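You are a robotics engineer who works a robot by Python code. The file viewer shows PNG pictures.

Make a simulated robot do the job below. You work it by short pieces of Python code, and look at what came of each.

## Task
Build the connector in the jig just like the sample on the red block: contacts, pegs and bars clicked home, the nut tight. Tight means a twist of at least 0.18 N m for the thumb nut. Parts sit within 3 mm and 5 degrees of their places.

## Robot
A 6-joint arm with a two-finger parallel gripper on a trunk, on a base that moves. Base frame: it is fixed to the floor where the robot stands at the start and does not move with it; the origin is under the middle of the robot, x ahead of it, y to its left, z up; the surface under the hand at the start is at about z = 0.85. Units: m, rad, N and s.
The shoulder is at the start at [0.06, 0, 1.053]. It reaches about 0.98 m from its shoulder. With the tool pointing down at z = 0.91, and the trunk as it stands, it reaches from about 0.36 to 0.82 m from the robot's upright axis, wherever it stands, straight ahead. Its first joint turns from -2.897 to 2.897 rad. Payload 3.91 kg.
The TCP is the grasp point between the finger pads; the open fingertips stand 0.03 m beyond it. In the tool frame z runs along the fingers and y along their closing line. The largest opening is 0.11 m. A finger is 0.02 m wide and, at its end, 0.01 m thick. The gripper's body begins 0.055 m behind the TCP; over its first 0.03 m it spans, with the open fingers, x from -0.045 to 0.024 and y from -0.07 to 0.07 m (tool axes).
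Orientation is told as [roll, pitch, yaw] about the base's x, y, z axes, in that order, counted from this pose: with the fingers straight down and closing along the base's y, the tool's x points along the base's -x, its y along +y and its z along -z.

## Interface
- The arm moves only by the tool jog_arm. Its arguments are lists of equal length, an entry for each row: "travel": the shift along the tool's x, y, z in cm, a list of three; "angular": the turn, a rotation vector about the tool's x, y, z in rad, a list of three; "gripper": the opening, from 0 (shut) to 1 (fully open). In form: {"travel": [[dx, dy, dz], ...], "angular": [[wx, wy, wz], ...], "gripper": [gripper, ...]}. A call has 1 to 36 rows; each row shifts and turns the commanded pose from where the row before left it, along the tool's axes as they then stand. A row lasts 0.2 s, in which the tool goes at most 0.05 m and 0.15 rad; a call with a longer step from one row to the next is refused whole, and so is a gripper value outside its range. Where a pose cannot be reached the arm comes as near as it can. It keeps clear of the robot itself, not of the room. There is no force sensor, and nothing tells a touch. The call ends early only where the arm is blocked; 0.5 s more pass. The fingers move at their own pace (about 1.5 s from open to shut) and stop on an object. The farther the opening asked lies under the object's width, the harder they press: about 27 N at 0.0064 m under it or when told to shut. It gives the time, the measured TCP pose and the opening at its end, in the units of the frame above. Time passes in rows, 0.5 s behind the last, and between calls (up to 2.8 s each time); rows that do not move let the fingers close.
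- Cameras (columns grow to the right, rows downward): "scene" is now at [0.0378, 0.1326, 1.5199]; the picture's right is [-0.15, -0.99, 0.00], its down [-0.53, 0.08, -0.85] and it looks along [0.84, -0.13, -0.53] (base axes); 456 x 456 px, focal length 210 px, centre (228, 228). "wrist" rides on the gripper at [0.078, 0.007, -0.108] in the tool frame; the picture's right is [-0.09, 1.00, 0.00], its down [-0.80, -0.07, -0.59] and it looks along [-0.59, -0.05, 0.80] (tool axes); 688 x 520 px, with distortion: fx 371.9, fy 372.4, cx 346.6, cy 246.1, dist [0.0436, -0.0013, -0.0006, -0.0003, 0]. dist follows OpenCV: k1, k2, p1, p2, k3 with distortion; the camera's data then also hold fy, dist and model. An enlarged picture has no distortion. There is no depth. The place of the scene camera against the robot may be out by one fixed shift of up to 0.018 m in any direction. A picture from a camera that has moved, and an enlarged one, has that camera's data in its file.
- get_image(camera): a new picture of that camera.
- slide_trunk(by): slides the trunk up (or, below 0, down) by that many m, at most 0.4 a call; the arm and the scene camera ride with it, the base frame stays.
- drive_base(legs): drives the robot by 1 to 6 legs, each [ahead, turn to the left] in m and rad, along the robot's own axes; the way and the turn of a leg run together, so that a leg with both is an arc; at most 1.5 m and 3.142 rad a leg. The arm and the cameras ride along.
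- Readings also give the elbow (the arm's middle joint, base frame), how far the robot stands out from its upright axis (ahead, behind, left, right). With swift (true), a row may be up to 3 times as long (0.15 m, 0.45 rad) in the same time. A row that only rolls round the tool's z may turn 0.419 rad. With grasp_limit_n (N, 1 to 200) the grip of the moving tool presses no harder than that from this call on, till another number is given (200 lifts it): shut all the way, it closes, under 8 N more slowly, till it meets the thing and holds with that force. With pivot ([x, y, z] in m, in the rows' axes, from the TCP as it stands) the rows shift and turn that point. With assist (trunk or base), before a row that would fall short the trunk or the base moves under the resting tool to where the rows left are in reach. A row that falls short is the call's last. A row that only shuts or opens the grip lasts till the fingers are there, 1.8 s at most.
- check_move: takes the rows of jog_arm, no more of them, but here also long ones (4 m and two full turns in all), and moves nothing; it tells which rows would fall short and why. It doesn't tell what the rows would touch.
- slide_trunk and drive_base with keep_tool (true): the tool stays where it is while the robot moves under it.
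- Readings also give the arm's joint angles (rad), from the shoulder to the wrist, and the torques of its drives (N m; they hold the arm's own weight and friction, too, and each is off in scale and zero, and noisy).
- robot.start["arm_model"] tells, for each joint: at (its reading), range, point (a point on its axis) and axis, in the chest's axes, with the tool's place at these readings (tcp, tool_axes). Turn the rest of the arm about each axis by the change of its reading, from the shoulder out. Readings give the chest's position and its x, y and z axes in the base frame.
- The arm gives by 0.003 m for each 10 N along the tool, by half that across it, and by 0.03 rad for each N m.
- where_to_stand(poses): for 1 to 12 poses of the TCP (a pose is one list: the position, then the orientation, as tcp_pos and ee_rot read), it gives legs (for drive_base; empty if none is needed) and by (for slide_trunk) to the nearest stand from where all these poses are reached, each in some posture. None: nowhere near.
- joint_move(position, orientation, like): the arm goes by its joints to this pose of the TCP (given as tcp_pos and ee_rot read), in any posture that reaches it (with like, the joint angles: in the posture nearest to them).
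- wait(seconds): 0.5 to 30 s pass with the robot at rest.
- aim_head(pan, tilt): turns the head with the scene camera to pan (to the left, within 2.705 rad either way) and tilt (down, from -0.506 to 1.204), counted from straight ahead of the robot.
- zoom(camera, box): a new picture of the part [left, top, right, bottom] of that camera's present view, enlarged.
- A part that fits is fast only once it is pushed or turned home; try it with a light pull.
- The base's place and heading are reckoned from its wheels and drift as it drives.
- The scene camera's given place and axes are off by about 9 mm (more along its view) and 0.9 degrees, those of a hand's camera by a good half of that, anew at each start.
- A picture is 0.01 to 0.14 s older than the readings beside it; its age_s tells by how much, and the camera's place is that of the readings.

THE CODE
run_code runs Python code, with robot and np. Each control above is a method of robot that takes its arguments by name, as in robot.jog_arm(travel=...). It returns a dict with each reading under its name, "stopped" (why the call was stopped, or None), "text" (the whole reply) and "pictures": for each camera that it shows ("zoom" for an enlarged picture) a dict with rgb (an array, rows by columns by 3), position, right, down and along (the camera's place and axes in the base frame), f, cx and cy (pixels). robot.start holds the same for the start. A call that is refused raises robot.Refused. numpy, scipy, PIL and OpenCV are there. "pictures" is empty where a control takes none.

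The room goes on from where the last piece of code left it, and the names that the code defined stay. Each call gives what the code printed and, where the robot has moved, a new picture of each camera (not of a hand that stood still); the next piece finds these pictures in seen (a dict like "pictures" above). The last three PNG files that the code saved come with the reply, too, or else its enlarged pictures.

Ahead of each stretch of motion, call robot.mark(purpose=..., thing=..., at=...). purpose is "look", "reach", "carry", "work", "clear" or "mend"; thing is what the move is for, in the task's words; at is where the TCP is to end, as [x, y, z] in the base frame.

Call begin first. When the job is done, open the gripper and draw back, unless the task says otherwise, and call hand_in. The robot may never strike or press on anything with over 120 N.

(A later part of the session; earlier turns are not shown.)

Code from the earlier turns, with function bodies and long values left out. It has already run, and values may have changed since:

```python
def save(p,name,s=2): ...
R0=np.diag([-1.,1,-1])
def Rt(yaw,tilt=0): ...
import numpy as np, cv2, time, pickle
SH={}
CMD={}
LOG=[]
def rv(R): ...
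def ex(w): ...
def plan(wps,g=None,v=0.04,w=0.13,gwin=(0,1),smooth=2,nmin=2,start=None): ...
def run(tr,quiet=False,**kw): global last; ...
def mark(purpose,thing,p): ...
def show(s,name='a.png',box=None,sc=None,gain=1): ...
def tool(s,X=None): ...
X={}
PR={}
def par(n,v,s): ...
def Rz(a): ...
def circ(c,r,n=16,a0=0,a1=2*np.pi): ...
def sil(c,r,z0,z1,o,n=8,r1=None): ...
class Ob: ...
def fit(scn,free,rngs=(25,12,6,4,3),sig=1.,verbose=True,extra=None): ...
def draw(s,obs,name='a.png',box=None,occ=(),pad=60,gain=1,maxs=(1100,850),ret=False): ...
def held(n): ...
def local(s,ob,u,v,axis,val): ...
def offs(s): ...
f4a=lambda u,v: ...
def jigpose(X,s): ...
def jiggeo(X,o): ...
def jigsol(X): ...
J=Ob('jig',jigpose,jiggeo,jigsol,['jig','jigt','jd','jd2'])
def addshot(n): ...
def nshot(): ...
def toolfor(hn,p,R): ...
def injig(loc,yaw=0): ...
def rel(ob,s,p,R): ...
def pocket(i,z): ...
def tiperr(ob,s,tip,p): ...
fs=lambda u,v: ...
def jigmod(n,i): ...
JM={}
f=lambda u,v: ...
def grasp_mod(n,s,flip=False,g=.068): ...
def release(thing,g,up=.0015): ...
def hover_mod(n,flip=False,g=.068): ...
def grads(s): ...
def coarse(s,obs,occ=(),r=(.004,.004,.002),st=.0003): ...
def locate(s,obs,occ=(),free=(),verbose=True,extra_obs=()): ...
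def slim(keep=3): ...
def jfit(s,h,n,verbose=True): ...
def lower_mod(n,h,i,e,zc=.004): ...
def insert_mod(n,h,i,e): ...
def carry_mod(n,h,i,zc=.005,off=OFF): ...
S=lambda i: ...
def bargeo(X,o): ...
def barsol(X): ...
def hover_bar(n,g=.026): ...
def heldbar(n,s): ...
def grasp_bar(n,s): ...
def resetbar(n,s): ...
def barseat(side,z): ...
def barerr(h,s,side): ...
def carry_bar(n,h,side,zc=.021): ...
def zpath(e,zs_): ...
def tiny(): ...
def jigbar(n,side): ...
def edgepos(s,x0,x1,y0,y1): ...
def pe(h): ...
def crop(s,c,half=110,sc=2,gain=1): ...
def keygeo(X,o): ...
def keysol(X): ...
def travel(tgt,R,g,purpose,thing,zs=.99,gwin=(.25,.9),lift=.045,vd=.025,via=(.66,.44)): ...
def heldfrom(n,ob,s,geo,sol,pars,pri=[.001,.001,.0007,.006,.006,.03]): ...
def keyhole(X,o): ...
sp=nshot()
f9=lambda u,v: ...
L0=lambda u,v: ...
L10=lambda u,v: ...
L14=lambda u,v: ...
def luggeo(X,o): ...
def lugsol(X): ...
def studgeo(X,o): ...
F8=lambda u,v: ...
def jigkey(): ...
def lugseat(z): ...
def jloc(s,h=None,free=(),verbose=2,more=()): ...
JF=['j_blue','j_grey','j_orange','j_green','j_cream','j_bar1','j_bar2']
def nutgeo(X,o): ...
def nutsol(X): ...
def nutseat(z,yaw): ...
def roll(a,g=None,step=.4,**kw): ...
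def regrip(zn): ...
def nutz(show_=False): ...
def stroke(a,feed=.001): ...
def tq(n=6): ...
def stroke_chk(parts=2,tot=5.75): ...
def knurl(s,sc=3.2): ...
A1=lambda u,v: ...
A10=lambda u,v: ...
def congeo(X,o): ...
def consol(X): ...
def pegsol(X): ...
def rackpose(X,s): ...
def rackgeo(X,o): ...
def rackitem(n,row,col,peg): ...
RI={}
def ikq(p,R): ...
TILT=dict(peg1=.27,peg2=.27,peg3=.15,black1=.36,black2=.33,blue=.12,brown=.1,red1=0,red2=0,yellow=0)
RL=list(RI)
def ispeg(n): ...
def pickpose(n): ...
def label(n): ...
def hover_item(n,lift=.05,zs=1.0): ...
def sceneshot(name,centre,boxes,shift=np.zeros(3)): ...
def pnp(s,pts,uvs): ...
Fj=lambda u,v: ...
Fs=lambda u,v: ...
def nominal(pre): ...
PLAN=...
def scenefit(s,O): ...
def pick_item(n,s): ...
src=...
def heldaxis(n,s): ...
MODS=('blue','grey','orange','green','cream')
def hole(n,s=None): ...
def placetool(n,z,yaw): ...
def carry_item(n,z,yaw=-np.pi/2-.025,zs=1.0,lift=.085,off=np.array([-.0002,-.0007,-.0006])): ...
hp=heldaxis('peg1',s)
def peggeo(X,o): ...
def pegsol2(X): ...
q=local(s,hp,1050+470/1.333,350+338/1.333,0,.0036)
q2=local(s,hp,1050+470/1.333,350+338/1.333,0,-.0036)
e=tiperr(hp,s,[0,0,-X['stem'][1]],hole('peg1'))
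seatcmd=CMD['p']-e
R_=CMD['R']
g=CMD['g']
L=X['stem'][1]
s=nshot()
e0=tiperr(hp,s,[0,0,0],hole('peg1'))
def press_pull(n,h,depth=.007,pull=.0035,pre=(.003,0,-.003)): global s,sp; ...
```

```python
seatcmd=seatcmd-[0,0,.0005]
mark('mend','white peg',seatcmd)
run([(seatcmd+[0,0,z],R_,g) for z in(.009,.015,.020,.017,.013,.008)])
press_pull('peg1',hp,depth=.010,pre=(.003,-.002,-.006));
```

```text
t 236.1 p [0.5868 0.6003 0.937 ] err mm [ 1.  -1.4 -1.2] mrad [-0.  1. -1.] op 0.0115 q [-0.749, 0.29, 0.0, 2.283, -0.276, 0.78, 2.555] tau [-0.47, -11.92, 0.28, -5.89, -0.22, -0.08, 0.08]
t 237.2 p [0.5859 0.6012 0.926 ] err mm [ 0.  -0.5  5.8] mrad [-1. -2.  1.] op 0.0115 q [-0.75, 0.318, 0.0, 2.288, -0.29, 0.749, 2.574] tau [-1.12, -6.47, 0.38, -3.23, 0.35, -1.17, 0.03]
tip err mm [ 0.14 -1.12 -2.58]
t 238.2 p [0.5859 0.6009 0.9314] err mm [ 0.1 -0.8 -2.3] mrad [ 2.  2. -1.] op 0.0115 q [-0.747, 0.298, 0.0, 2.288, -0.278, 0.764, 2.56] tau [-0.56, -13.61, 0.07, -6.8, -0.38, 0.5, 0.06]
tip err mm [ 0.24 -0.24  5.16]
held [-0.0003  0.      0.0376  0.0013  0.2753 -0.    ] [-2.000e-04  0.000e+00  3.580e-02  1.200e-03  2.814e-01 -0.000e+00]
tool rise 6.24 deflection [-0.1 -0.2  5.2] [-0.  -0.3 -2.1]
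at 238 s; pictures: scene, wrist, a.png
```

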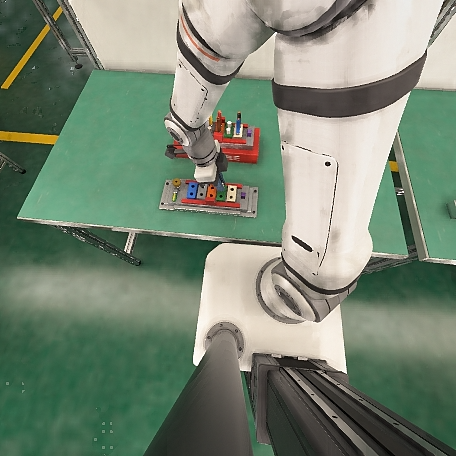

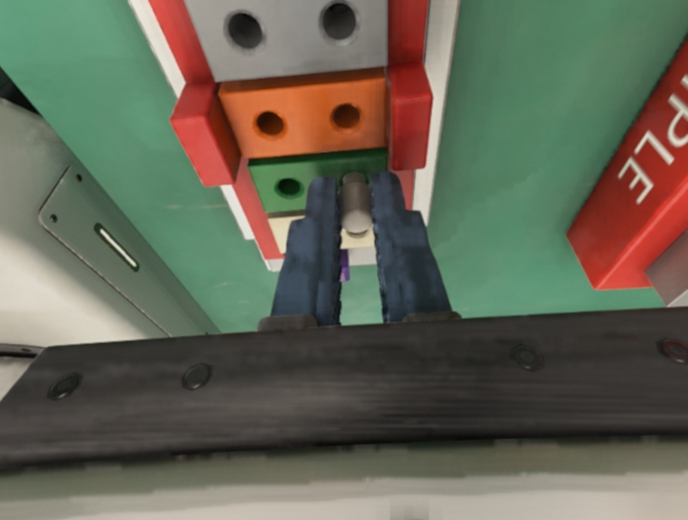

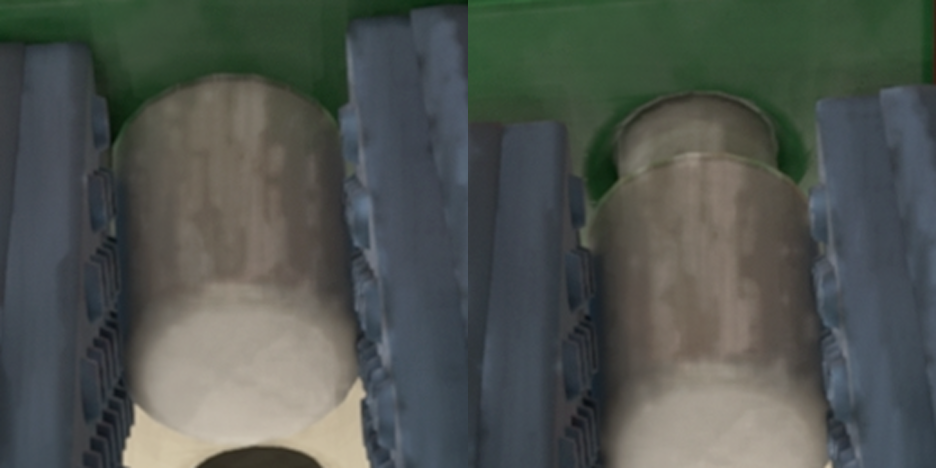

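```python
TIP=.0325
RV=Rt(-np.pi/2-.025)
OFJ=np.array([-.0001,-.0005,-.0006])
def tippress(n,top,znow,over=.011,gop=.0185,thing=None,c=None,R1=None):
    """let go, rise, press the top of the part with the shut fingertips; top = height of its top over the hole when home"""
    c=hole(n) if c is None else c;R1=RV if R1 is None else R1
    thing=thing or label(n);R0_=CMD['R'];p0=CMD['p'].copy()
    at=lambda z:c+[0,0,z+TIP]-OFJ
    mark('work',thing,at(top))
    tip0=p0+R0_[:,2]*TIP;ztip=c[2]+top+znow+.004
    tr=[(p0,R0_,gop)]
    # rise straight, then stand upright while shutting
    dz=max(ztip+.003*np.sin(np.arccos(-R0_[2,2]))/.27-tip0[2],0)
    tr+=[(p0+[0,0,dz*.5],R0_,gop),(p0+[0,0,dz],R0_,gop)]
    a=rv(R0_.T@R1);k=max(int(np.ceil(np.linalg.norm(a)/.13)),1);t1=tip0+[0,0,dz];t2=at(top+znow+.004)+R1[:,2]*TIP
    for i in range(1,k+1):
        R=R0_@ex(a*i/k);tr.append((t1+(t2-t1)*i/k-R[:,2]*TIP,R,gop*(1-i/k)))
    tr.append((tr[-1][0],R1,0.))
    z=top+znow+.004
    for zz in np.arange(z-.004,top-over-1e-6,-.0037): tr.append((at(zz),R1,0.))
    tr+=[(at(top-over),R1,0.)]
    run(tr)
seatrel=CMD['p'].copy();run([(CMD['p']-[0,0,.0015],CMD['R'],CMD['g'])],quiet=True)
tippress('peg1',X['peg'][1],.005)
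s=nshot();jloc(s,free=JF,verbose=False);print('tool over hole',((tool(s)[0]-hole('peg1'))*1e3).round(1),'deflection',(offs(s)[0]*1e3).round(1))
show(s,'a.png',(1000,450,1800,1100),sc=1)
```

```text
t 241.7 p [0.5863 0.5918 0.9402] err mm [ 1.  -0.6 10.6] mrad [ 2. -6. -2.] op 0.0002 q [-0.616, 0.194, 0.0, 2.393, -0.007, 0.55, 2.211] tau [-0.82, -0.57, 0.03, 0.3, 0.04, -0.73, 0.04]
tool over hole [ 0.  -0.1 47.9] deflection [ 0.2 -0.2 10.1]
a.png origin 1000 450 scale 1
at 242 s; pictures: scene, wrist, a.png
```

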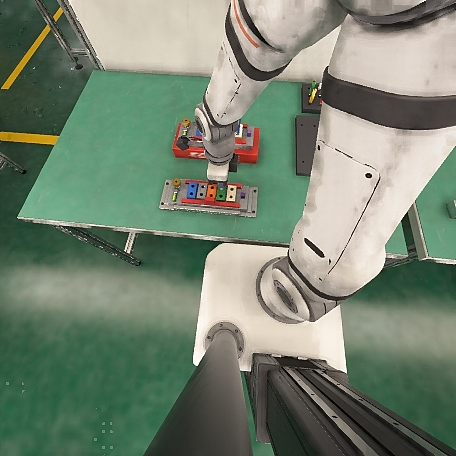

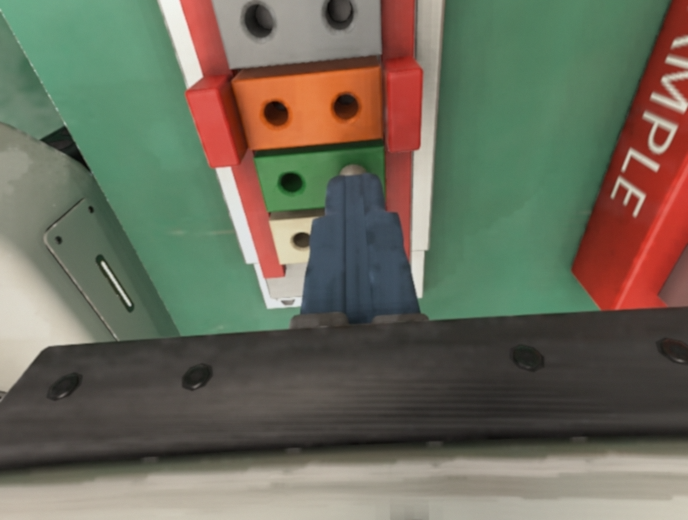

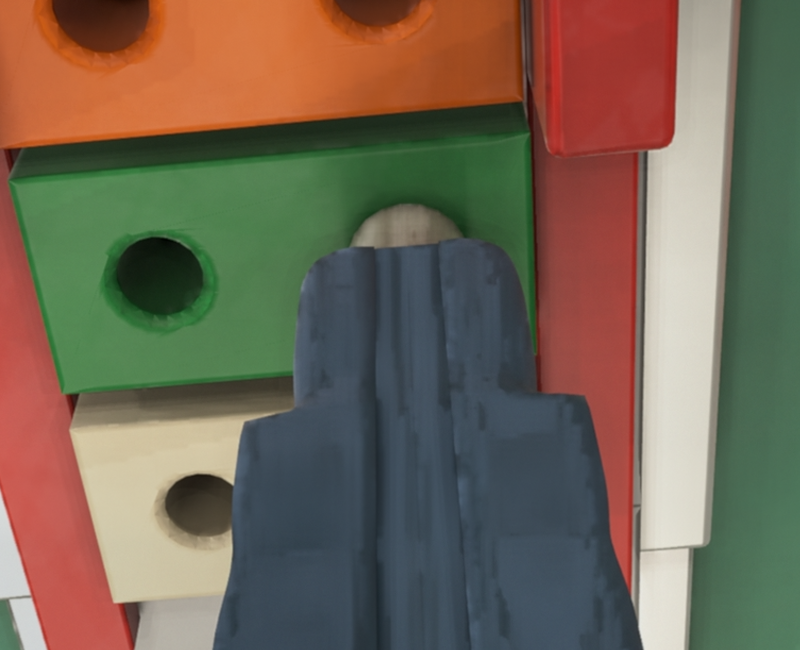

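```python
def pulltest(n,top,zg,gop=.0185,gcl=.004,pull=.0045,c=None,thing=None):
    """from pressing on the top: rise, open, grip with the tips at zg over the hole, pull"""
    global s,sp
    c=hole(n) if c is None else c;R=CMD['R'];at=lambda z:c+[0,0,z+TIP]-OFJ
    mark('work',thing or label(n),at(zg+pull))
    run([(at(top-.003),R,0.),(at(top+.002),R,0.),(at(top+.002),R,gop),(at((top+zg)/2),R,gop),(at(zg),R,gop),(at(zg),R,gop),(at(zg),R,gcl)],quiet=True)
    sp=nshot();jloc(sp,free=JF,verbose=False)
    run([(at(zg+pull*.6),R,gcl),(at(zg+pull),R,gcl),(at(zg+pull),R,gcl)])
    s=nshot();jloc(s,free=JF,verbose=False)
    rise=(tool(s)[0]-tool(sp)[0])[2];print('tool rise',round(rise*1e3,2),'deflection',(offs(sp)[0]*1e3).round(1),(offs(s)[0]*1e3).round(1),'tau2',LOG[-2]['tau'][1],LOG[-1]['tau'][1])
    save(np.hstack([crop(sp,c+[0,0,.004],150,1.6,1.2)[0],crop(s,c+[0,0,.004],150,1.6,1.2)[0]]),'a.png',1);slim()
    return rise
pulltest('peg1',X['peg'][1],.004);
```

```text
t 245.0 p [0.5861 0.5916 0.9302] err mm [ 0.6 -1.2 -3.2] mrad [-4. -2.  1.] op 0.0116 q [-0.618, 0.213, 0.0, 2.402, -0.007, 0.527, 2.213] tau [-0.42, -13.32, 0.55, -7.73, -0.05, -0.1, 0.0]
tool rise 2.66 deflection [ 0.  -0.2 -1.5] [-0.  -0.2 -3.3] tau2 -11.02 -13.32
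at 245 s; pictures: scene, wrist, a.png
```

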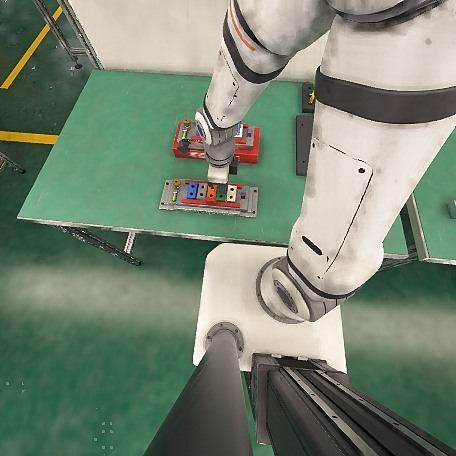

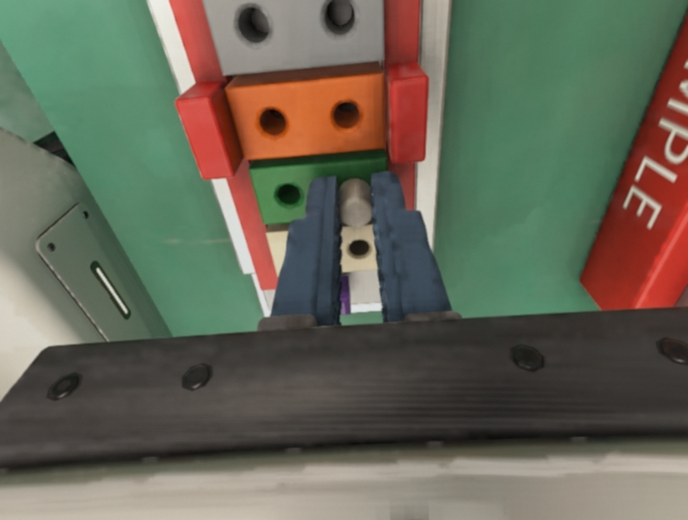

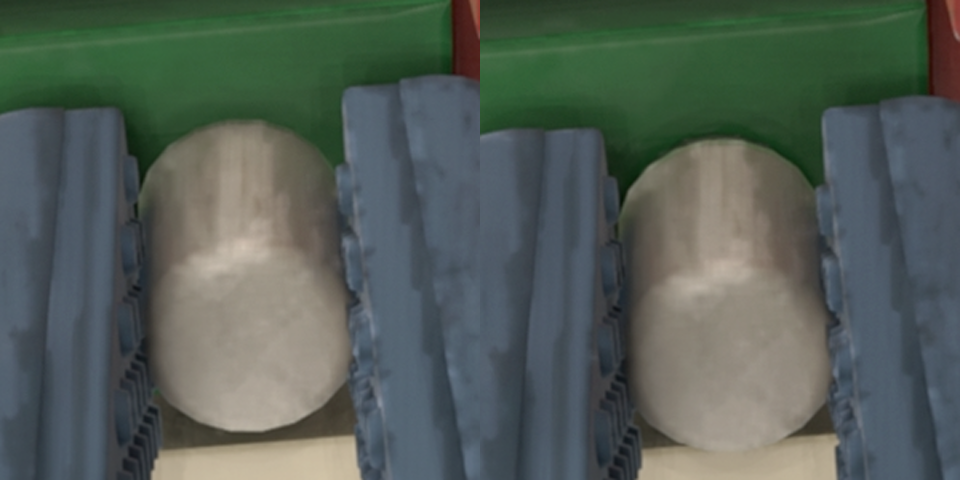

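```python
c=hole('peg1');at=lambda z:c+[0,0,z+TIP]-OFJ
mark('mend','white peg',at(.029))
run([(at(z),RV,.004) for z in(.011,.016,.023,.029)])
s=nshot();par('h_peg1',[0,0,.0355,0,0,0],[.001,.0003,.002,.01,.02,1e-5])
d=coarse(s,[hp],r=(.002,.002,.002));X['h_peg1'][:3]+=tool(s)[1].T@d
jloc(s,hp,free=JF);e=tiperr(hp,s,[0,0,-X['stem'][1]],c);e0=tiperr(hp,s,[0,0,0],c)
draw(s,[hp,JM['green']],'a.png',box=(1150,450,1700,1000),maxs=(900,900),gain=1.2)
```

```text
t 246.0 p [0.5859 0.5916 0.9522] err mm [ 0.7 -1.1 -1.7] mrad [-2. -2.  1.] op 0.0116 q [-0.616, 0.159, 0.0, 2.384, -0.005, 0.599, 2.211] tau [-0.77, -10.27, 0.39, -6.59, -0.07, 0.05, 0.05]
h_peg1 [-0.26, -0.13, 36.19, 6.59, 16.09, -0.0] +- [0.3, 0.04, 0.53, 3.15, 4.81, 0.01]
j_blue [-0.3, 60.54, 16.1, 0.0, 0.0, 0.0] +- [0.15, 0.15, 0.1, 3.0, 3.0, 4.0]
j_grey [0.47, 29.79, 16.09, -0.01, -0.33, -0.41] +- [0.05, 0.08, 0.09, 2.98, 2.86, 1.42]
j_orange [-0.07, -0.13, 16.05, -0.43, -0.93, 1.61] +- [0.04, 0.08, 0.08, 2.49, 2.65, 1.28]
j_green [0.42, -29.71, 16.07, 0.5, -1.18, 0.41] +- [0.04, 0.08, 0.09, 2.7, 2.74, 1.89]
j_cream [0.36, -60.21, 16.11, -0.28, -0.16, -0.16] +- [0.07, 0.1, 0.09, 2.97, 2.94, 3.65]
j_bar1 [33.96, -0.13, 1.08, 0.31, -9.14, -0.32] +- [0.05, 0.14, 0.26, 2.81, 1.93, 1.03]
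j_bar2 [-33.78, -0.13, 1.16, 0.51, -10.17, -0.29] +- [0.09, 0.11, 0.24, 2.36, 1.95, 1.04]
s83/jig:27,0.86 s83/j_green:52,0.20 s83/j_orange:68,0.18 s83/j_grey:38,0.11 s83/j_cream:11,0.27 s83/j_bar1:56,0.51 s83/j_bar2:63,0.47 s83/j_key:28,0.52 s83/h_peg1:35,0.33
tip err mm [0.7  0.26 6.47]
tip err mm [ 0.75  0.04 24.04]
a.png origin 1150 450 scale 1.636
at 246 s; pictures: scene, wrist, a.png
```

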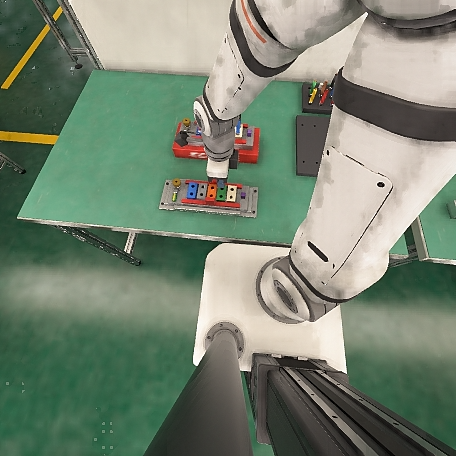

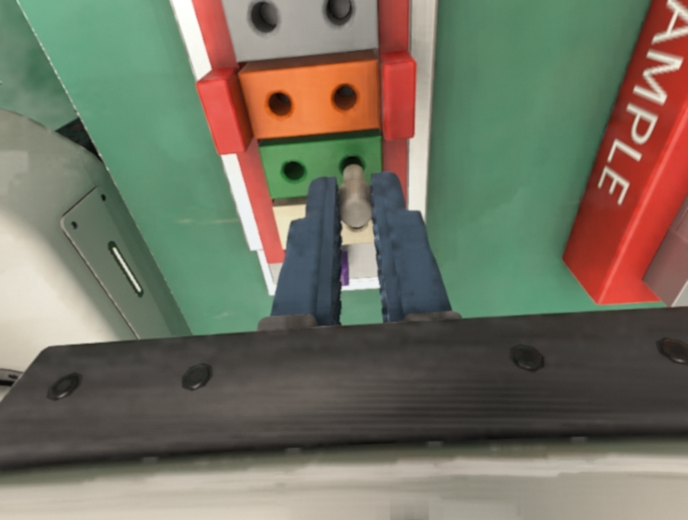

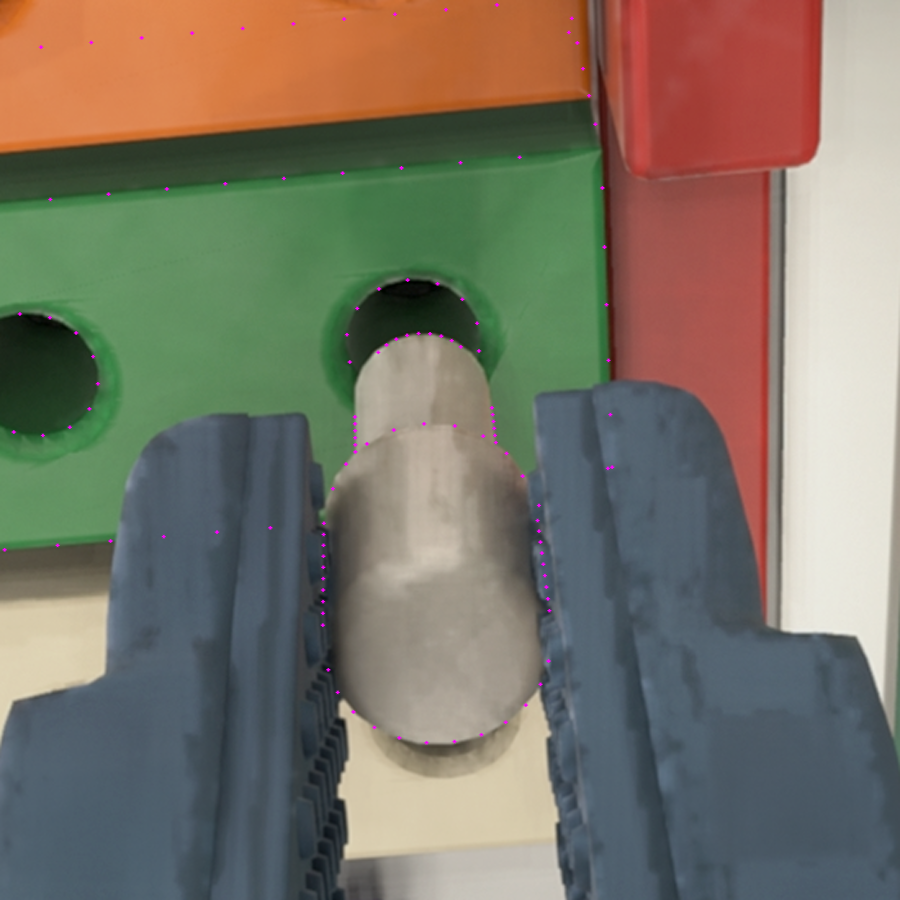

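```python
e=np.array([.00095,.00015,e0[2]]);seatcmd=CMD['p']-e
mark('mend','white peg',seatcmd)
run([(seatcmd+[0,0,z],RV,.004) for z in(.021,.018,.015,.011,.006,.002,-.001)])
s=nshot();jloc(s,hp,free=JF,verbose=False);e0=tiperr(hp,s,[0,0,0],hole('peg1'));print((offs(s)[0]*1e3).round(1),X['j_green'][:2])
OFJ=np.r_[hole('peg1')[:2]-seatcmd[:2]-[0.0001,0],-.0012];print(OFJ)
tippress('peg1',X['peg'][1],max(e0[2],0))
s=nshot();jloc(s,free=JF,verbose=False);print('tool over hole',((tool(s)[0]-hole('peg1'))*1e3).round(1),'deflection',(offs(s)[0]*1e3).round(1))
pulltest('peg1',X['peg'][1],.004,pull=.0035);
```

```text
t 247.9 p [0.5847 0.5911 0.9303] err mm [ 0.5 -1.4  1.4] mrad [-2. -4.  1.] op 0.0116 q [-0.616, 0.211, 0.0, 2.405, -0.005, 0.525, 2.211] tau [-0.22, -8.78, 0.3, -4.57, -0.09, -0.04, 0.13]
tip err mm [-0.03 -0.11  3.41]
[ 0.4 -0.7  2. ] [-0.00014557 -0.03000045]
[ 0.00041113 -0.00060287 -0.0012    ]
t 250.5 p [0.5842 0.591  0.9396] err mm [-0.2 -1.5  9.4] mrad [ 2. -6.  0.] op 0.0 q [-0.614, 0.19, 0.0, 2.398, -0.003, 0.548, 2.208] tau [-0.99, -1.36, 0.44, 0.92, 0.25, 0.03, 0.04]
tool over hole [ 0.1 -0.6 47.7] deflection [ 0.5 -1.2  9.4]
t 253.4 p [0.5838 0.5915 0.9299] err mm [-0.6 -1.  -3.2] mrad [ 2. -4.  1.] op 0.0115 q [-0.614, 0.208, 0.0, 2.409, 0.002, 0.524, 2.203] tau [0.28, -12.92, 0.09, -7.44, -0.22, 0.24, -0.01]
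tool rise 1.0 deflection [-0.  -0.2 -0.6] [ 0.1 -0.6 -3.1] tau2 -11.35 -12.92
at 253 s; pictures: scene, wrist, a.png
```

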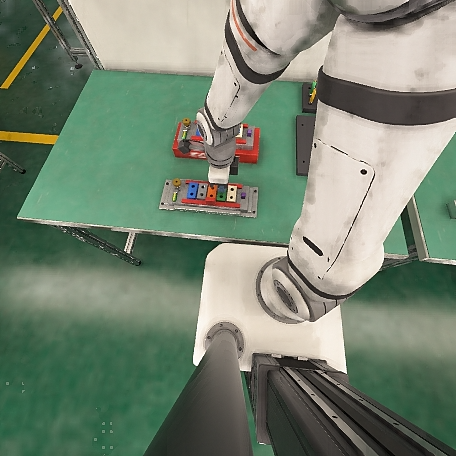

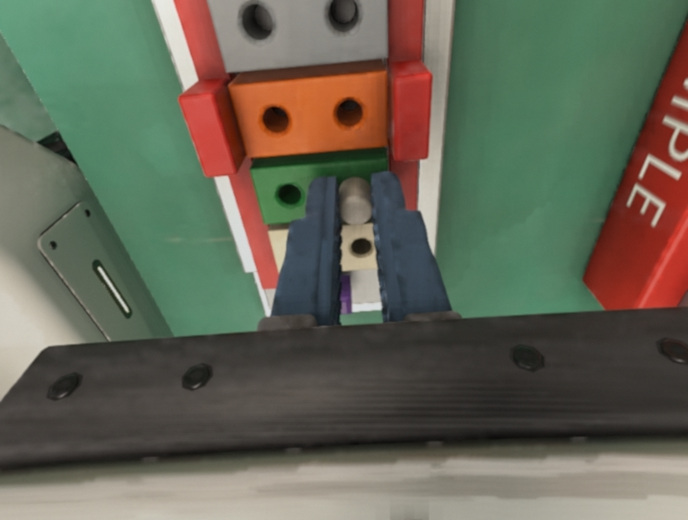

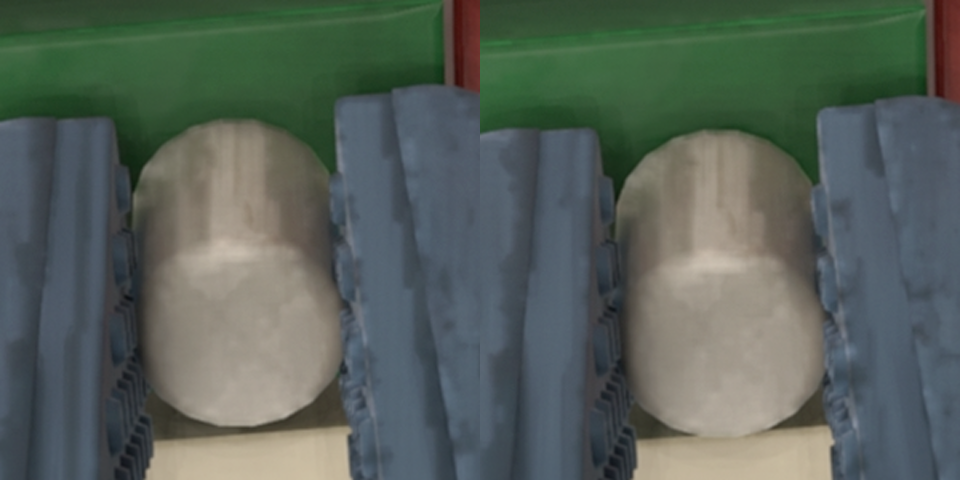

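```python
sq=s;mark('work','white peg',CMD['p']+[0,0,.0025])
run([(CMD['p']+[0,0,.0025],RV,.004)]*2)
s=nshot();jloc(s,free=JF,verbose=False);print('tool rise',round((tool(s)[0]-tool(sq)[0])[2]*1e3,2),(offs(s)[0]*1e3).round(1))
c=hole('peg1');save(np.hstack([crop(x,c+[0,0,.004],150,1.3,1.2)[0] for x in(sp,sq,s)]),'a.png',1)
```

```text
t 254.1 p [0.5834 0.5915 0.9352] err mm [-1.  -1.  -0.4] mrad [ 1. -4.  1.] op 0.0115 q [-0.616, 0.199, 0.0, 2.403, -0.002, 0.538, 2.208] tau [-0.17, -11.95, 0.05, -7.71, -0.13, -0.01, 0.01]
tool rise 3.97 [ 0.2 -0.4 -1.6]
at 254 s; pictures: scene, wrist, a.png
```

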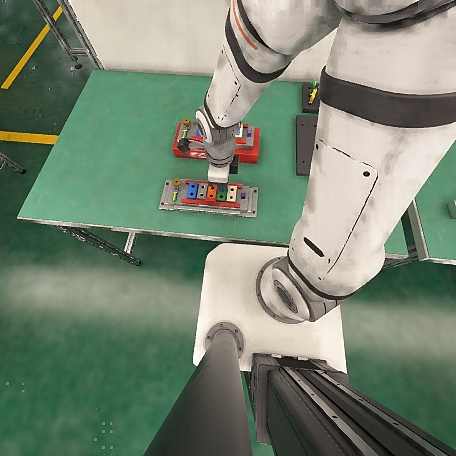

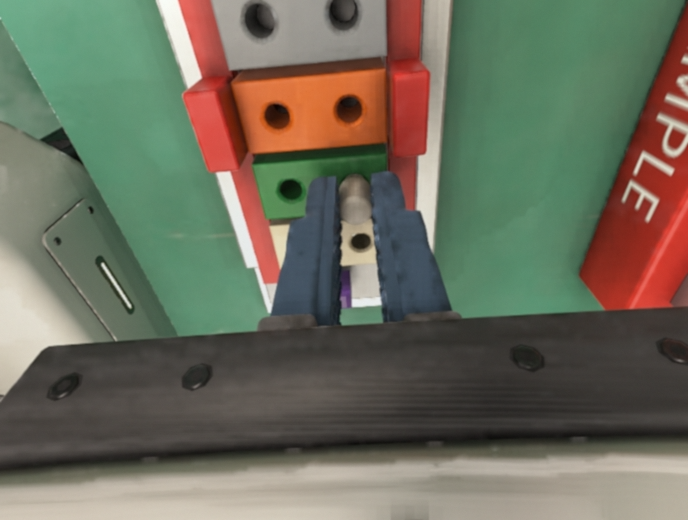

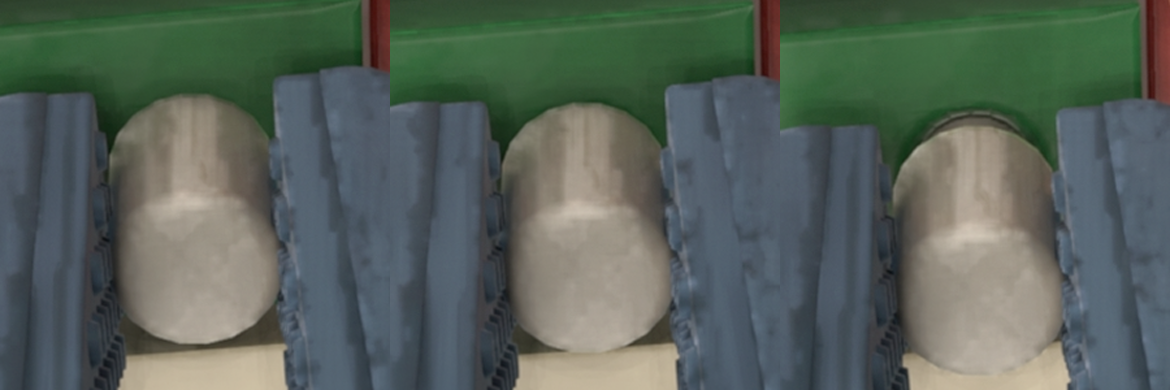

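```python
at=lambda z:c+[0,0,z+TIP]-OFJ
mark('mend','white peg',at(.004))
run([(at(z),RV,.004) for z in(.017,.024,.028,.024,.020,.015,.010,.006,.003,0,-.0015,-.0015)])
def state(n,h):
    s=nshot();i=PLAN[n][0];m='j_'+MODS[i];keep=PR[m][1].copy();PR[m][1][2:5]=[.001,.02,.02]
    jloc(s,h,free=JF,verbose=False);PR[m][1][:]=keep
    z=(h.pose(X,s)[0]-hole(n))[2];print('   tool z',round((tool(s)[0][2]-X['jig'][2])*1e3,2),'defl',(offs(s)[0]*1e3).round(1),'part over module',round(z*1e3,2),'module',(X[m][2:5]*1e3).round(1),'held',(X[h.name][[0,2]]*1e3).round(1));slim();return s
PR['h_peg1'][1][:]=[.0003,.0003,.002,.01,.005,1e-5];PR['h_peg1'][0][:]=X['h_peg1']
sts=[state('peg1',hp)]
mark('work','white peg',at(.008))
for z in(.004,.006,.007,.008):
    run([(at(z),RV,.004)]);sts.append(state('peg1',hp))
save(np.hstack([crop(x,c+[0,0,.004],110,1.2,1.2)[0] for x in sts]),'a.png',1)
```

```text
t 256.5 p [0.5831 0.592  0.9285] err mm [-1.1 -0.3  4.3] mrad [ 1. -7.  1.] op 0.0115 q [-0.616, 0.215, 0.0, 2.409, -0.005, 0.515, 2.21] tau [-0.27, -6.78, -0.02, -2.76, 0.03, 0.02, -0.01]
   tool z 52.73 defl [ 0.3 -0.4  4.4] part over module -1.68 module [ 17.1  11.3 -31.6] held [-0.1 36.9]
t 257.0 p [0.5832 0.592  0.9286] err mm [-1.  -0.3 -1.1] mrad [ 1. -5.  1.] op 0.0115 q [-0.616, 0.211, 0.0, 2.409, -0.003, 0.518, 2.21] tau [-0.42, -10.0, 0.41, -5.13, 0.07, -0.11, -0.01]
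   tool z 52.75 defl [ 0.4 -0.3 -1.1] part over module -1.56 module [ 17.2   9.1 -30.8] held [ 0.  36.7]
t 257.3 p [0.5836 0.5908 0.9274] err mm [-0.6 -1.5 -4.3] mrad [ 1. -4.  1.] op 0.0115 q [-0.616, 0.211, 0.0, 2.409, -0.003, 0.522, 2.21] tau [-0.42, -11.95, 0.22, -6.63, -0.03, -0.06, 0.0]
   tool z 53.1 defl [ 0.3 -0.3 -2.8] part over module -1.64 module [ 17.6  11.  -31.6] held [ 0.  36.7]
t 257.6 p [0.5837 0.5908 0.9274] err mm [-0.5 -1.5 -5.3] mrad [ 1. -4.  1.] op 0.0115 q [-0.616, 0.211, 0.0, 2.409, -0.003, 0.522, 2.21] tau [-0.51, -13.15, -0.05, -7.11, -0.05, 0.03, 0.06]
   tool z 53.37 defl [ 0.4 -0.3 -3.5] part over module -1.81 module [ 18.    6.9 -36.6] held [ 0.  36.7]
t 258.2 p [0.5834 0.5906 0.9313] err mm [-0.9 -1.7 -2.4] mrad [-1. -4.  1.] op 0.0115 q [-0.616, 0.208, 0.0, 2.407, -0.003, 0.527, 2.21] tau [-0.5, -13.51, 0.28, -8.14, 0.01, -0.11, 0.02]
   tool z 54.65 defl [ 0.4 -0.2 -3.2] part over module -0.63 module [ 17.9   8.6 -30.6] held [-0.1 37. ]
at 258 s; pictures: scene, wrist, a.png
```

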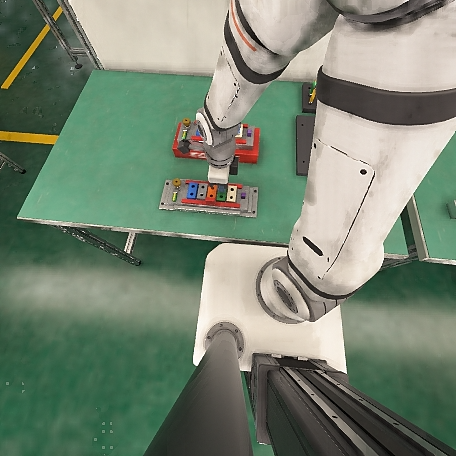

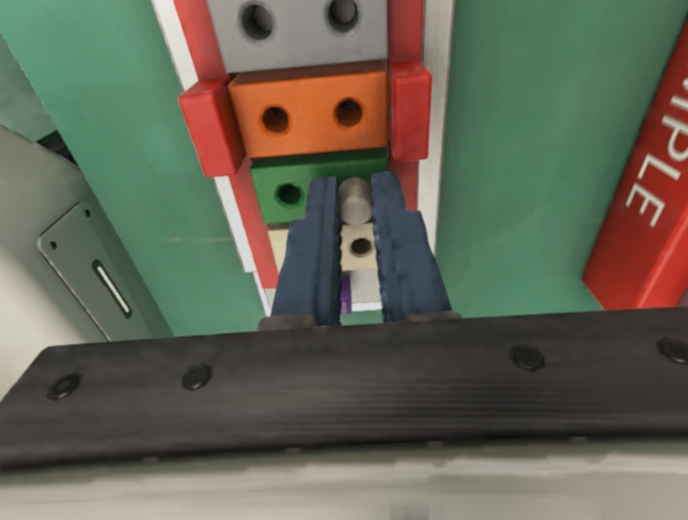

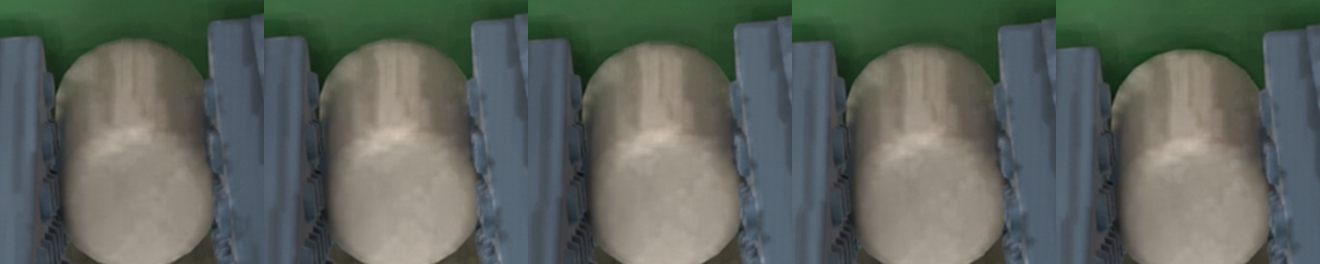

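```python
import inspect
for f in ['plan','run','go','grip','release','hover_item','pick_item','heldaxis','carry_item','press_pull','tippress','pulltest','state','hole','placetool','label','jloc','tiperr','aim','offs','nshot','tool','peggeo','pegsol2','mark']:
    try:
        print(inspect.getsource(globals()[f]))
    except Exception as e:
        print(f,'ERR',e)
print(CMD); print(X['con'],X['peg'],X.get('stem'))
tiny()
```

```text
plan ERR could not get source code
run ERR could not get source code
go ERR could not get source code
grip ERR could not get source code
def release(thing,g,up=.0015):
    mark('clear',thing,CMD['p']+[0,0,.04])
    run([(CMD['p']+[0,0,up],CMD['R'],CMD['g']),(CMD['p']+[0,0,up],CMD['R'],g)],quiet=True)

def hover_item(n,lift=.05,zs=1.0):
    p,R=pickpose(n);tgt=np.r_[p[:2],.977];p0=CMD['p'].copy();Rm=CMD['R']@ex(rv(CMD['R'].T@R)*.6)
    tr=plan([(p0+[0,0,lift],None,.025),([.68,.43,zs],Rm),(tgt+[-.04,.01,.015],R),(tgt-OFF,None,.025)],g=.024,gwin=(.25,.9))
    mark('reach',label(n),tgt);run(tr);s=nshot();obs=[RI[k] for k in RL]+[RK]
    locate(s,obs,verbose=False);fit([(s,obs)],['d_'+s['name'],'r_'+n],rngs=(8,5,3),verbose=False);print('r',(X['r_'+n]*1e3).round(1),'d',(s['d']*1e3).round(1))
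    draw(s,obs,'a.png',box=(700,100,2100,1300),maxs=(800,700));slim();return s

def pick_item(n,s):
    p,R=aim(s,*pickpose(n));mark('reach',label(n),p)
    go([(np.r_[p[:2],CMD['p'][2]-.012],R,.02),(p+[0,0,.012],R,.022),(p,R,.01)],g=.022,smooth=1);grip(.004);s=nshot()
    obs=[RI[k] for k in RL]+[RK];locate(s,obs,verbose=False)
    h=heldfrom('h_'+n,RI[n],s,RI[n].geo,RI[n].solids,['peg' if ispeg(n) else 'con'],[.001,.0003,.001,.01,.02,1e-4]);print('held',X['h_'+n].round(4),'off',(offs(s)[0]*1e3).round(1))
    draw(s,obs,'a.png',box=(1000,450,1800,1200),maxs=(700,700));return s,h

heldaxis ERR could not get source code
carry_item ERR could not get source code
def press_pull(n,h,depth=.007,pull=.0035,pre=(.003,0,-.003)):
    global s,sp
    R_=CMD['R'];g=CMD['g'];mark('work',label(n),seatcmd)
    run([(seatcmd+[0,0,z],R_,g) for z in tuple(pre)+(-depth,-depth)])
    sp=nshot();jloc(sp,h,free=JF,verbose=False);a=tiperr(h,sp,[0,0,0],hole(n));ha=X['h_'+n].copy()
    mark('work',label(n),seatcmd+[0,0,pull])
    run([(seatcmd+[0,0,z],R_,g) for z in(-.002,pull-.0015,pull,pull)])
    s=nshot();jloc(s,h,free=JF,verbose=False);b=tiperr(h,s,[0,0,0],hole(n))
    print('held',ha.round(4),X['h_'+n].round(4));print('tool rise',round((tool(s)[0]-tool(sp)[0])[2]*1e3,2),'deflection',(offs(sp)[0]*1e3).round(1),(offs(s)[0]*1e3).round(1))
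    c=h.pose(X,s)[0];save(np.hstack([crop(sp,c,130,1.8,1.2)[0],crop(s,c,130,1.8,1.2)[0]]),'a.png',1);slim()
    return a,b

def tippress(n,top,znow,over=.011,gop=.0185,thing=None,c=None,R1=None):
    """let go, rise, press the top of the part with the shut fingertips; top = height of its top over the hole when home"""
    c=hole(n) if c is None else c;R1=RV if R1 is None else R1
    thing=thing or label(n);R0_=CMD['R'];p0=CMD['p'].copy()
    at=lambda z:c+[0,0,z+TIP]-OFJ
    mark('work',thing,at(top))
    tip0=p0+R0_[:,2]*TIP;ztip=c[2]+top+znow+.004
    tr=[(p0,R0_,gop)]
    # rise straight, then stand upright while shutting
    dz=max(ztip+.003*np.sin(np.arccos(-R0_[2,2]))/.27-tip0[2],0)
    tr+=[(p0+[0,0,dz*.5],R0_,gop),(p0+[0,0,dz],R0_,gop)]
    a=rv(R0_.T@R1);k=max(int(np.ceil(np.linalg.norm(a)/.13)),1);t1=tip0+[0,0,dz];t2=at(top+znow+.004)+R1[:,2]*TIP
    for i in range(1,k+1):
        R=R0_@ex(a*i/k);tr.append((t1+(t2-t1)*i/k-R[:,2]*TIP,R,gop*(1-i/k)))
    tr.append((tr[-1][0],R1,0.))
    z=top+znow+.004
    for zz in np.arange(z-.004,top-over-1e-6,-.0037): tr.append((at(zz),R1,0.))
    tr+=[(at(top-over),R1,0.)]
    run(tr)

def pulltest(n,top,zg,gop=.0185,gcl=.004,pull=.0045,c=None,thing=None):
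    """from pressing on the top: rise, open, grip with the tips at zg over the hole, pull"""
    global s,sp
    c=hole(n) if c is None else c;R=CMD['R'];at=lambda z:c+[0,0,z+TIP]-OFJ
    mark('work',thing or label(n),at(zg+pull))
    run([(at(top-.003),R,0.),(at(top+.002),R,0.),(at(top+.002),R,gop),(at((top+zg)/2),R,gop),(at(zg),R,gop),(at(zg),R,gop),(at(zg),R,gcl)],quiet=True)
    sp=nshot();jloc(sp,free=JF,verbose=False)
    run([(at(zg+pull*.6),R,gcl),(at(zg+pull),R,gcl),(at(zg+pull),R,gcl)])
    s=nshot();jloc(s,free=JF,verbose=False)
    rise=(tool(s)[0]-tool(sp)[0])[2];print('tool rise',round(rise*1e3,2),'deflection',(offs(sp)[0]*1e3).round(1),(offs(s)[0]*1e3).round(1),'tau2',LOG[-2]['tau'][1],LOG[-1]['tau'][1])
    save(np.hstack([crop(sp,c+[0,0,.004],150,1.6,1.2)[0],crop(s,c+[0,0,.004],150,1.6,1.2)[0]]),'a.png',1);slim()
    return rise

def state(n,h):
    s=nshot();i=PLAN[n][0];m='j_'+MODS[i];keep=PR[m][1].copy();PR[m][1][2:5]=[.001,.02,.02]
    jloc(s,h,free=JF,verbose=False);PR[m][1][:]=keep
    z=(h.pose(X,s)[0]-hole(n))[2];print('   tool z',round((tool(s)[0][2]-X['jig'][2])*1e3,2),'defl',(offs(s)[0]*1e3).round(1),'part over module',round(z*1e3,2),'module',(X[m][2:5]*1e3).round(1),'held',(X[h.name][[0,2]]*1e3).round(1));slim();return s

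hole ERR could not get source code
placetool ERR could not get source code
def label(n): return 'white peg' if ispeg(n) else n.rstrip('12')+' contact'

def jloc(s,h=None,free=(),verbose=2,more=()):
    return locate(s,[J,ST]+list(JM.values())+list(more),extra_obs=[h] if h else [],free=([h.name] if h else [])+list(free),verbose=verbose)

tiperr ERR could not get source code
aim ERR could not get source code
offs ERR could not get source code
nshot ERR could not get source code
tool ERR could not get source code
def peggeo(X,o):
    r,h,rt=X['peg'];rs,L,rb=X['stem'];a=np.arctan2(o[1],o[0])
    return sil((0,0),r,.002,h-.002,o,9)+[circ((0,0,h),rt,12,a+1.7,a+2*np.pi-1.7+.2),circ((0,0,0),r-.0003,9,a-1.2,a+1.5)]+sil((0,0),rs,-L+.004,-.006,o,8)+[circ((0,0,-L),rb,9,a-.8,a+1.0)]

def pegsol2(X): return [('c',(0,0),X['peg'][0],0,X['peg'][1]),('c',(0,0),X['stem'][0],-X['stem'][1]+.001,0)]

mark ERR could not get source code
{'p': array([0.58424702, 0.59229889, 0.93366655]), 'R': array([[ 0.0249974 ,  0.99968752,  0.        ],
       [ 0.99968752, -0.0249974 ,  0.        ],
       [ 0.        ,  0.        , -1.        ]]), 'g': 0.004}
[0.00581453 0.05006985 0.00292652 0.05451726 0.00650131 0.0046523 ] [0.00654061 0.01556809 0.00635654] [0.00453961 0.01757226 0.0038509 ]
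at 258 s; pictures: t.png
```

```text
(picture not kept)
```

```python
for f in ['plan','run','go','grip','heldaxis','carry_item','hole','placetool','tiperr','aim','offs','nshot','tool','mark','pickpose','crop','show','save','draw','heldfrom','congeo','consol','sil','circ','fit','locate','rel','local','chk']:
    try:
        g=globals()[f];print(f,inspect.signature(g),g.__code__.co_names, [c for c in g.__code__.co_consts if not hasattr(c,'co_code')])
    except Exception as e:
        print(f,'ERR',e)
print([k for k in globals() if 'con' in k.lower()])
print(TILT,RL,PLAN)
s=state('peg1',hp)
c=hole('peg1');save(crop(s,c,300,1.5,1.2)[0],'a.png',1)
```

```text
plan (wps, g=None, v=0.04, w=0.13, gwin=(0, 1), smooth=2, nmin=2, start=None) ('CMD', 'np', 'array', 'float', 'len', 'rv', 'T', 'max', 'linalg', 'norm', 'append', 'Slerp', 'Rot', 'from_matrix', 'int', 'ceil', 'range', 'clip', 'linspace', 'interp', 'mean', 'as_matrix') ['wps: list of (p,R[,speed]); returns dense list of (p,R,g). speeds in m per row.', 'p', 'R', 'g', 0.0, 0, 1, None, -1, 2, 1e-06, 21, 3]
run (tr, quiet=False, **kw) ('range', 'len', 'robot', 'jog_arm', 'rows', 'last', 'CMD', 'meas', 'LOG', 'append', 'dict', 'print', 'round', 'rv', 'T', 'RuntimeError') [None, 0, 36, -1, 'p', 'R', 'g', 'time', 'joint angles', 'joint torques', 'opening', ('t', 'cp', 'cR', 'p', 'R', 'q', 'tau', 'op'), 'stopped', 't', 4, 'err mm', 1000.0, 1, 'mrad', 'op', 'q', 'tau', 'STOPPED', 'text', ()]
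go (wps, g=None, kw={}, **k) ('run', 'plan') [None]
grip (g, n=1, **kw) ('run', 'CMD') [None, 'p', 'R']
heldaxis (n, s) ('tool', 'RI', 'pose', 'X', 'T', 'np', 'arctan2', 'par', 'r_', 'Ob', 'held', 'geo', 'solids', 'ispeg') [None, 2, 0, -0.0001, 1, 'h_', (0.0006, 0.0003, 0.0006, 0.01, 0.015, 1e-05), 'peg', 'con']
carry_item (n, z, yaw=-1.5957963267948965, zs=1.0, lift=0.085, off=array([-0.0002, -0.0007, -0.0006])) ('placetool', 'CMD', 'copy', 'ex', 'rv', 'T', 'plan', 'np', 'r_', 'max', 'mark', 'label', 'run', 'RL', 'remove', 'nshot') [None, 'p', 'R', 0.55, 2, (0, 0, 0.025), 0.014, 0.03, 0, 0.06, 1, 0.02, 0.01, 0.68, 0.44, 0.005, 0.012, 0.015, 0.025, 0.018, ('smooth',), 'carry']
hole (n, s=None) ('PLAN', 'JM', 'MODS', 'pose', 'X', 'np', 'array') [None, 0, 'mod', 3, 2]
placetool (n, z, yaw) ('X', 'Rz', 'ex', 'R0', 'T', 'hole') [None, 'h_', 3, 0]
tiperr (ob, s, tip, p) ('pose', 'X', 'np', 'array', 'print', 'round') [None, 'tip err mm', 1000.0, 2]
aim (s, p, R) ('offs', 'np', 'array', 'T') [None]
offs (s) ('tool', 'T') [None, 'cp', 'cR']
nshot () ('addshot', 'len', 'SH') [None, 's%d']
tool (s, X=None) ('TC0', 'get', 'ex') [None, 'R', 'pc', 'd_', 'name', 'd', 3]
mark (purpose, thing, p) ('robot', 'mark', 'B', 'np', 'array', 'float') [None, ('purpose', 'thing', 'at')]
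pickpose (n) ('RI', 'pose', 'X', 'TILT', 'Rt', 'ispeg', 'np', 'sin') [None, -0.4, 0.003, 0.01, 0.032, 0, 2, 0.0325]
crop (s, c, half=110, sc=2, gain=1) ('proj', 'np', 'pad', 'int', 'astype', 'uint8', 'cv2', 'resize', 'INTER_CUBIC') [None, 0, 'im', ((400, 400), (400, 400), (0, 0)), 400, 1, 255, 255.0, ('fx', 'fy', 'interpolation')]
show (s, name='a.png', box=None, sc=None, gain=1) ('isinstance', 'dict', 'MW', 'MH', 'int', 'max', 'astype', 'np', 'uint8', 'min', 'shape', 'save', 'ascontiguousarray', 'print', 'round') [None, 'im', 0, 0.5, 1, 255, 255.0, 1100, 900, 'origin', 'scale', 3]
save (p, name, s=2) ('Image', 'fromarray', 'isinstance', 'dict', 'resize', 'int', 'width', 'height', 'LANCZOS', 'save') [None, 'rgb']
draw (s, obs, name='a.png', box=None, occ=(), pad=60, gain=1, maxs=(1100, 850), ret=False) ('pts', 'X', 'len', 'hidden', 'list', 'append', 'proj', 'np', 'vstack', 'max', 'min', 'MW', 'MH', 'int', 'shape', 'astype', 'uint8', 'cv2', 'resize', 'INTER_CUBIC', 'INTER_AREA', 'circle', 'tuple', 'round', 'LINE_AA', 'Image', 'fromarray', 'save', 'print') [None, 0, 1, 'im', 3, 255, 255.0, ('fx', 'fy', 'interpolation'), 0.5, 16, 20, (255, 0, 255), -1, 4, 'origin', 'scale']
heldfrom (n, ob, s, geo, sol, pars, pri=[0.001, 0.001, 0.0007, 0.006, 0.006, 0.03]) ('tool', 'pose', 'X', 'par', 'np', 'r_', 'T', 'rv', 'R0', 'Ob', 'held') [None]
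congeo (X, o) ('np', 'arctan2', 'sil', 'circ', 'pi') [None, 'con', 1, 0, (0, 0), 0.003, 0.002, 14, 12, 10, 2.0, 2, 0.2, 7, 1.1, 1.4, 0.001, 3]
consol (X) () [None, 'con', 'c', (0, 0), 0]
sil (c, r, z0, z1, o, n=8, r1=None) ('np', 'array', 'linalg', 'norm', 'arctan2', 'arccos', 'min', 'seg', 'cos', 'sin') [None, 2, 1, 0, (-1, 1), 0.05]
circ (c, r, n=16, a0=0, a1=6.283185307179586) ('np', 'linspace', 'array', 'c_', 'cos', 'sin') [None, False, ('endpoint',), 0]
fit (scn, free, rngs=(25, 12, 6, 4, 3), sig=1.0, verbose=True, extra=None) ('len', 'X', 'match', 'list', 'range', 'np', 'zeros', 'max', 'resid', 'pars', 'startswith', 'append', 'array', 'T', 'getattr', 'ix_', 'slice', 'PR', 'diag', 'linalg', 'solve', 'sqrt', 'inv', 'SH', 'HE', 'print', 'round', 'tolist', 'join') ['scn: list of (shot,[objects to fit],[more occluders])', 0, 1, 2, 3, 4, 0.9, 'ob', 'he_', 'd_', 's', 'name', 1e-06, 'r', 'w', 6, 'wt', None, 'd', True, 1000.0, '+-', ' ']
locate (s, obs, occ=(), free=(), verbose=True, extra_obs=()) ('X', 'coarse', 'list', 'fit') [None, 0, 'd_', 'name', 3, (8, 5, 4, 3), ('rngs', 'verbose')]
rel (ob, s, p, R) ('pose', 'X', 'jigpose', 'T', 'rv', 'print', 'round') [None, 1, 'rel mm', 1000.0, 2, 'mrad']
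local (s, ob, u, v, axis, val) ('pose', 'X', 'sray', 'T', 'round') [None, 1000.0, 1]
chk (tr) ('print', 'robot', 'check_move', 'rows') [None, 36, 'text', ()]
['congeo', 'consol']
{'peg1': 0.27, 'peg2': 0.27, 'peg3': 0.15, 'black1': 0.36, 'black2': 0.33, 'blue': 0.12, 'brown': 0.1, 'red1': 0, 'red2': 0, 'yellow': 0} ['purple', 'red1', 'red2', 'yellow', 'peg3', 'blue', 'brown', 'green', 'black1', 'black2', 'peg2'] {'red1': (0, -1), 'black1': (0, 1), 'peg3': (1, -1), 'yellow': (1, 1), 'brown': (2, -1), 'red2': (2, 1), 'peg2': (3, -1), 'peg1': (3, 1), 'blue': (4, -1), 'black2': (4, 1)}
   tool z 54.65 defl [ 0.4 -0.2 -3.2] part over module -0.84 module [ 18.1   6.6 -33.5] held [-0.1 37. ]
at 258 s; pictures: a.png
```

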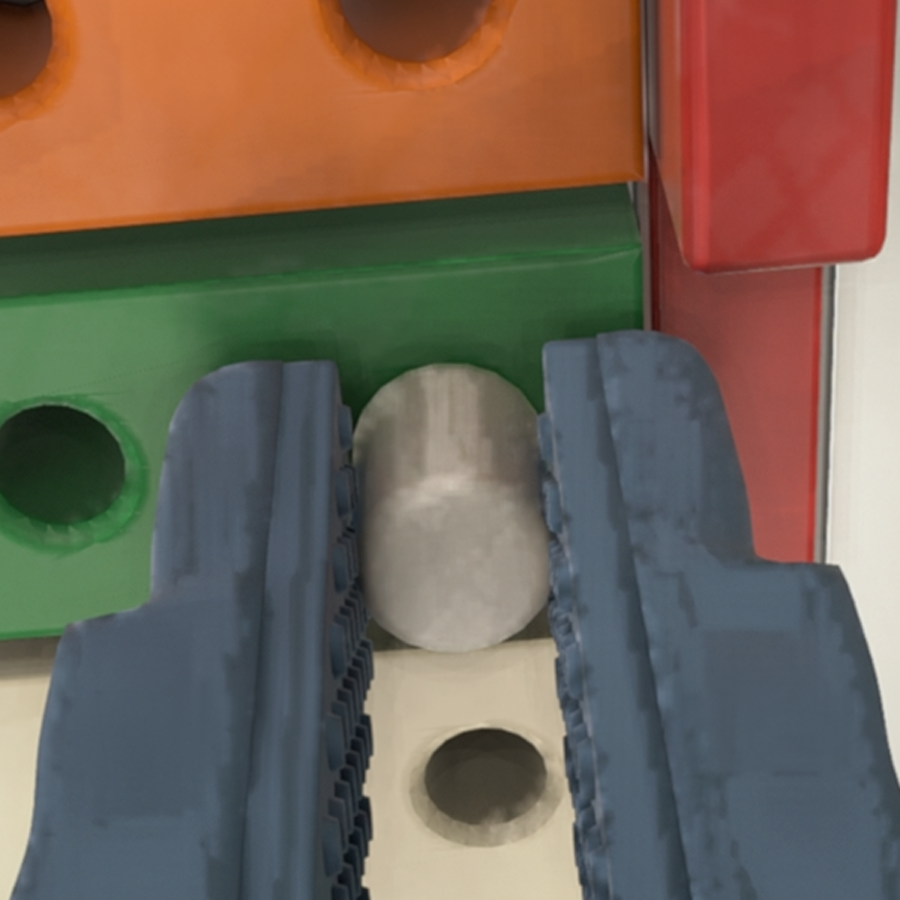

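```python
print(type(SH),len(SH))
names=list(SH)[-9:]
print(names)
ims=[]
for k in names:
    s_=SH[k] if isinstance(SH,dict) else k
    print(s_['name'],round((tool(s_)[0][2]-X['jig'][2])*1e3,2),(offs(s_)[0]*1e3).round(1),s_['im'].shape if s_.get('im') is not None else None)
show(s,'a.png')
print({k:(X[k]*1e3).round(1) for k in JF})
```

```text
<class 'dict'> 95
['s86', 's87', 's88', 's89', 's90', 's91', 's92', 's93', 's94']
s86 53.23 [-0.  -0.2 -0.6] (1400, 2740, 3)
s87 54.24 [ 0.1 -0.6 -3.1] (1400, 2740, 3)
s88 58.21 [ 0.2 -0.4 -1.6] (1400, 2740, 3)
s89 52.73 [ 0.3 -0.4  4.4] (1400, 2740, 3)
s90 52.75 [ 0.4 -0.3 -1.1] (1400, 2740, 3)
s91 53.1 [ 0.3 -0.3 -2.8] (1400, 2740, 3)
s92 53.37 [ 0.4 -0.3 -3.5] (1400, 2740, 3)
s93 54.65 [ 0.4 -0.2 -3.2] (1400, 2740, 3)
s94 54.65 [ 0.4 -0.2 -3.2] (1400, 2740, 3)
a.png origin 0 0 scale 0.5
{'j_blue': array([-0.3, 60.5, 16.1,  0. ,  0. ,  0. ]), 'j_grey': array([ 0.5, 29.9, 16.1, -0. , -0.3, -0.9]), 'j_orange': array([-0.1, -0.1, 16. , -0.7, -1.2,  1.5]), 'j_green': array([ -0.1, -29.8,  18.1,   6.6, -33.5,  -2.5]), 'j_cream': array([  0.4, -60.2,  16.1,   0. ,   0.1,   0.3]), 'j_bar1': array([ 34. ,  -0. ,   1.2,  -0.3, -11. ,   0.6]), 'j_bar2': array([-33.8,  -0.1,   1.1,  -0.1, -10.5,  -0.2])}
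at 258 s; pictures: a.png
```

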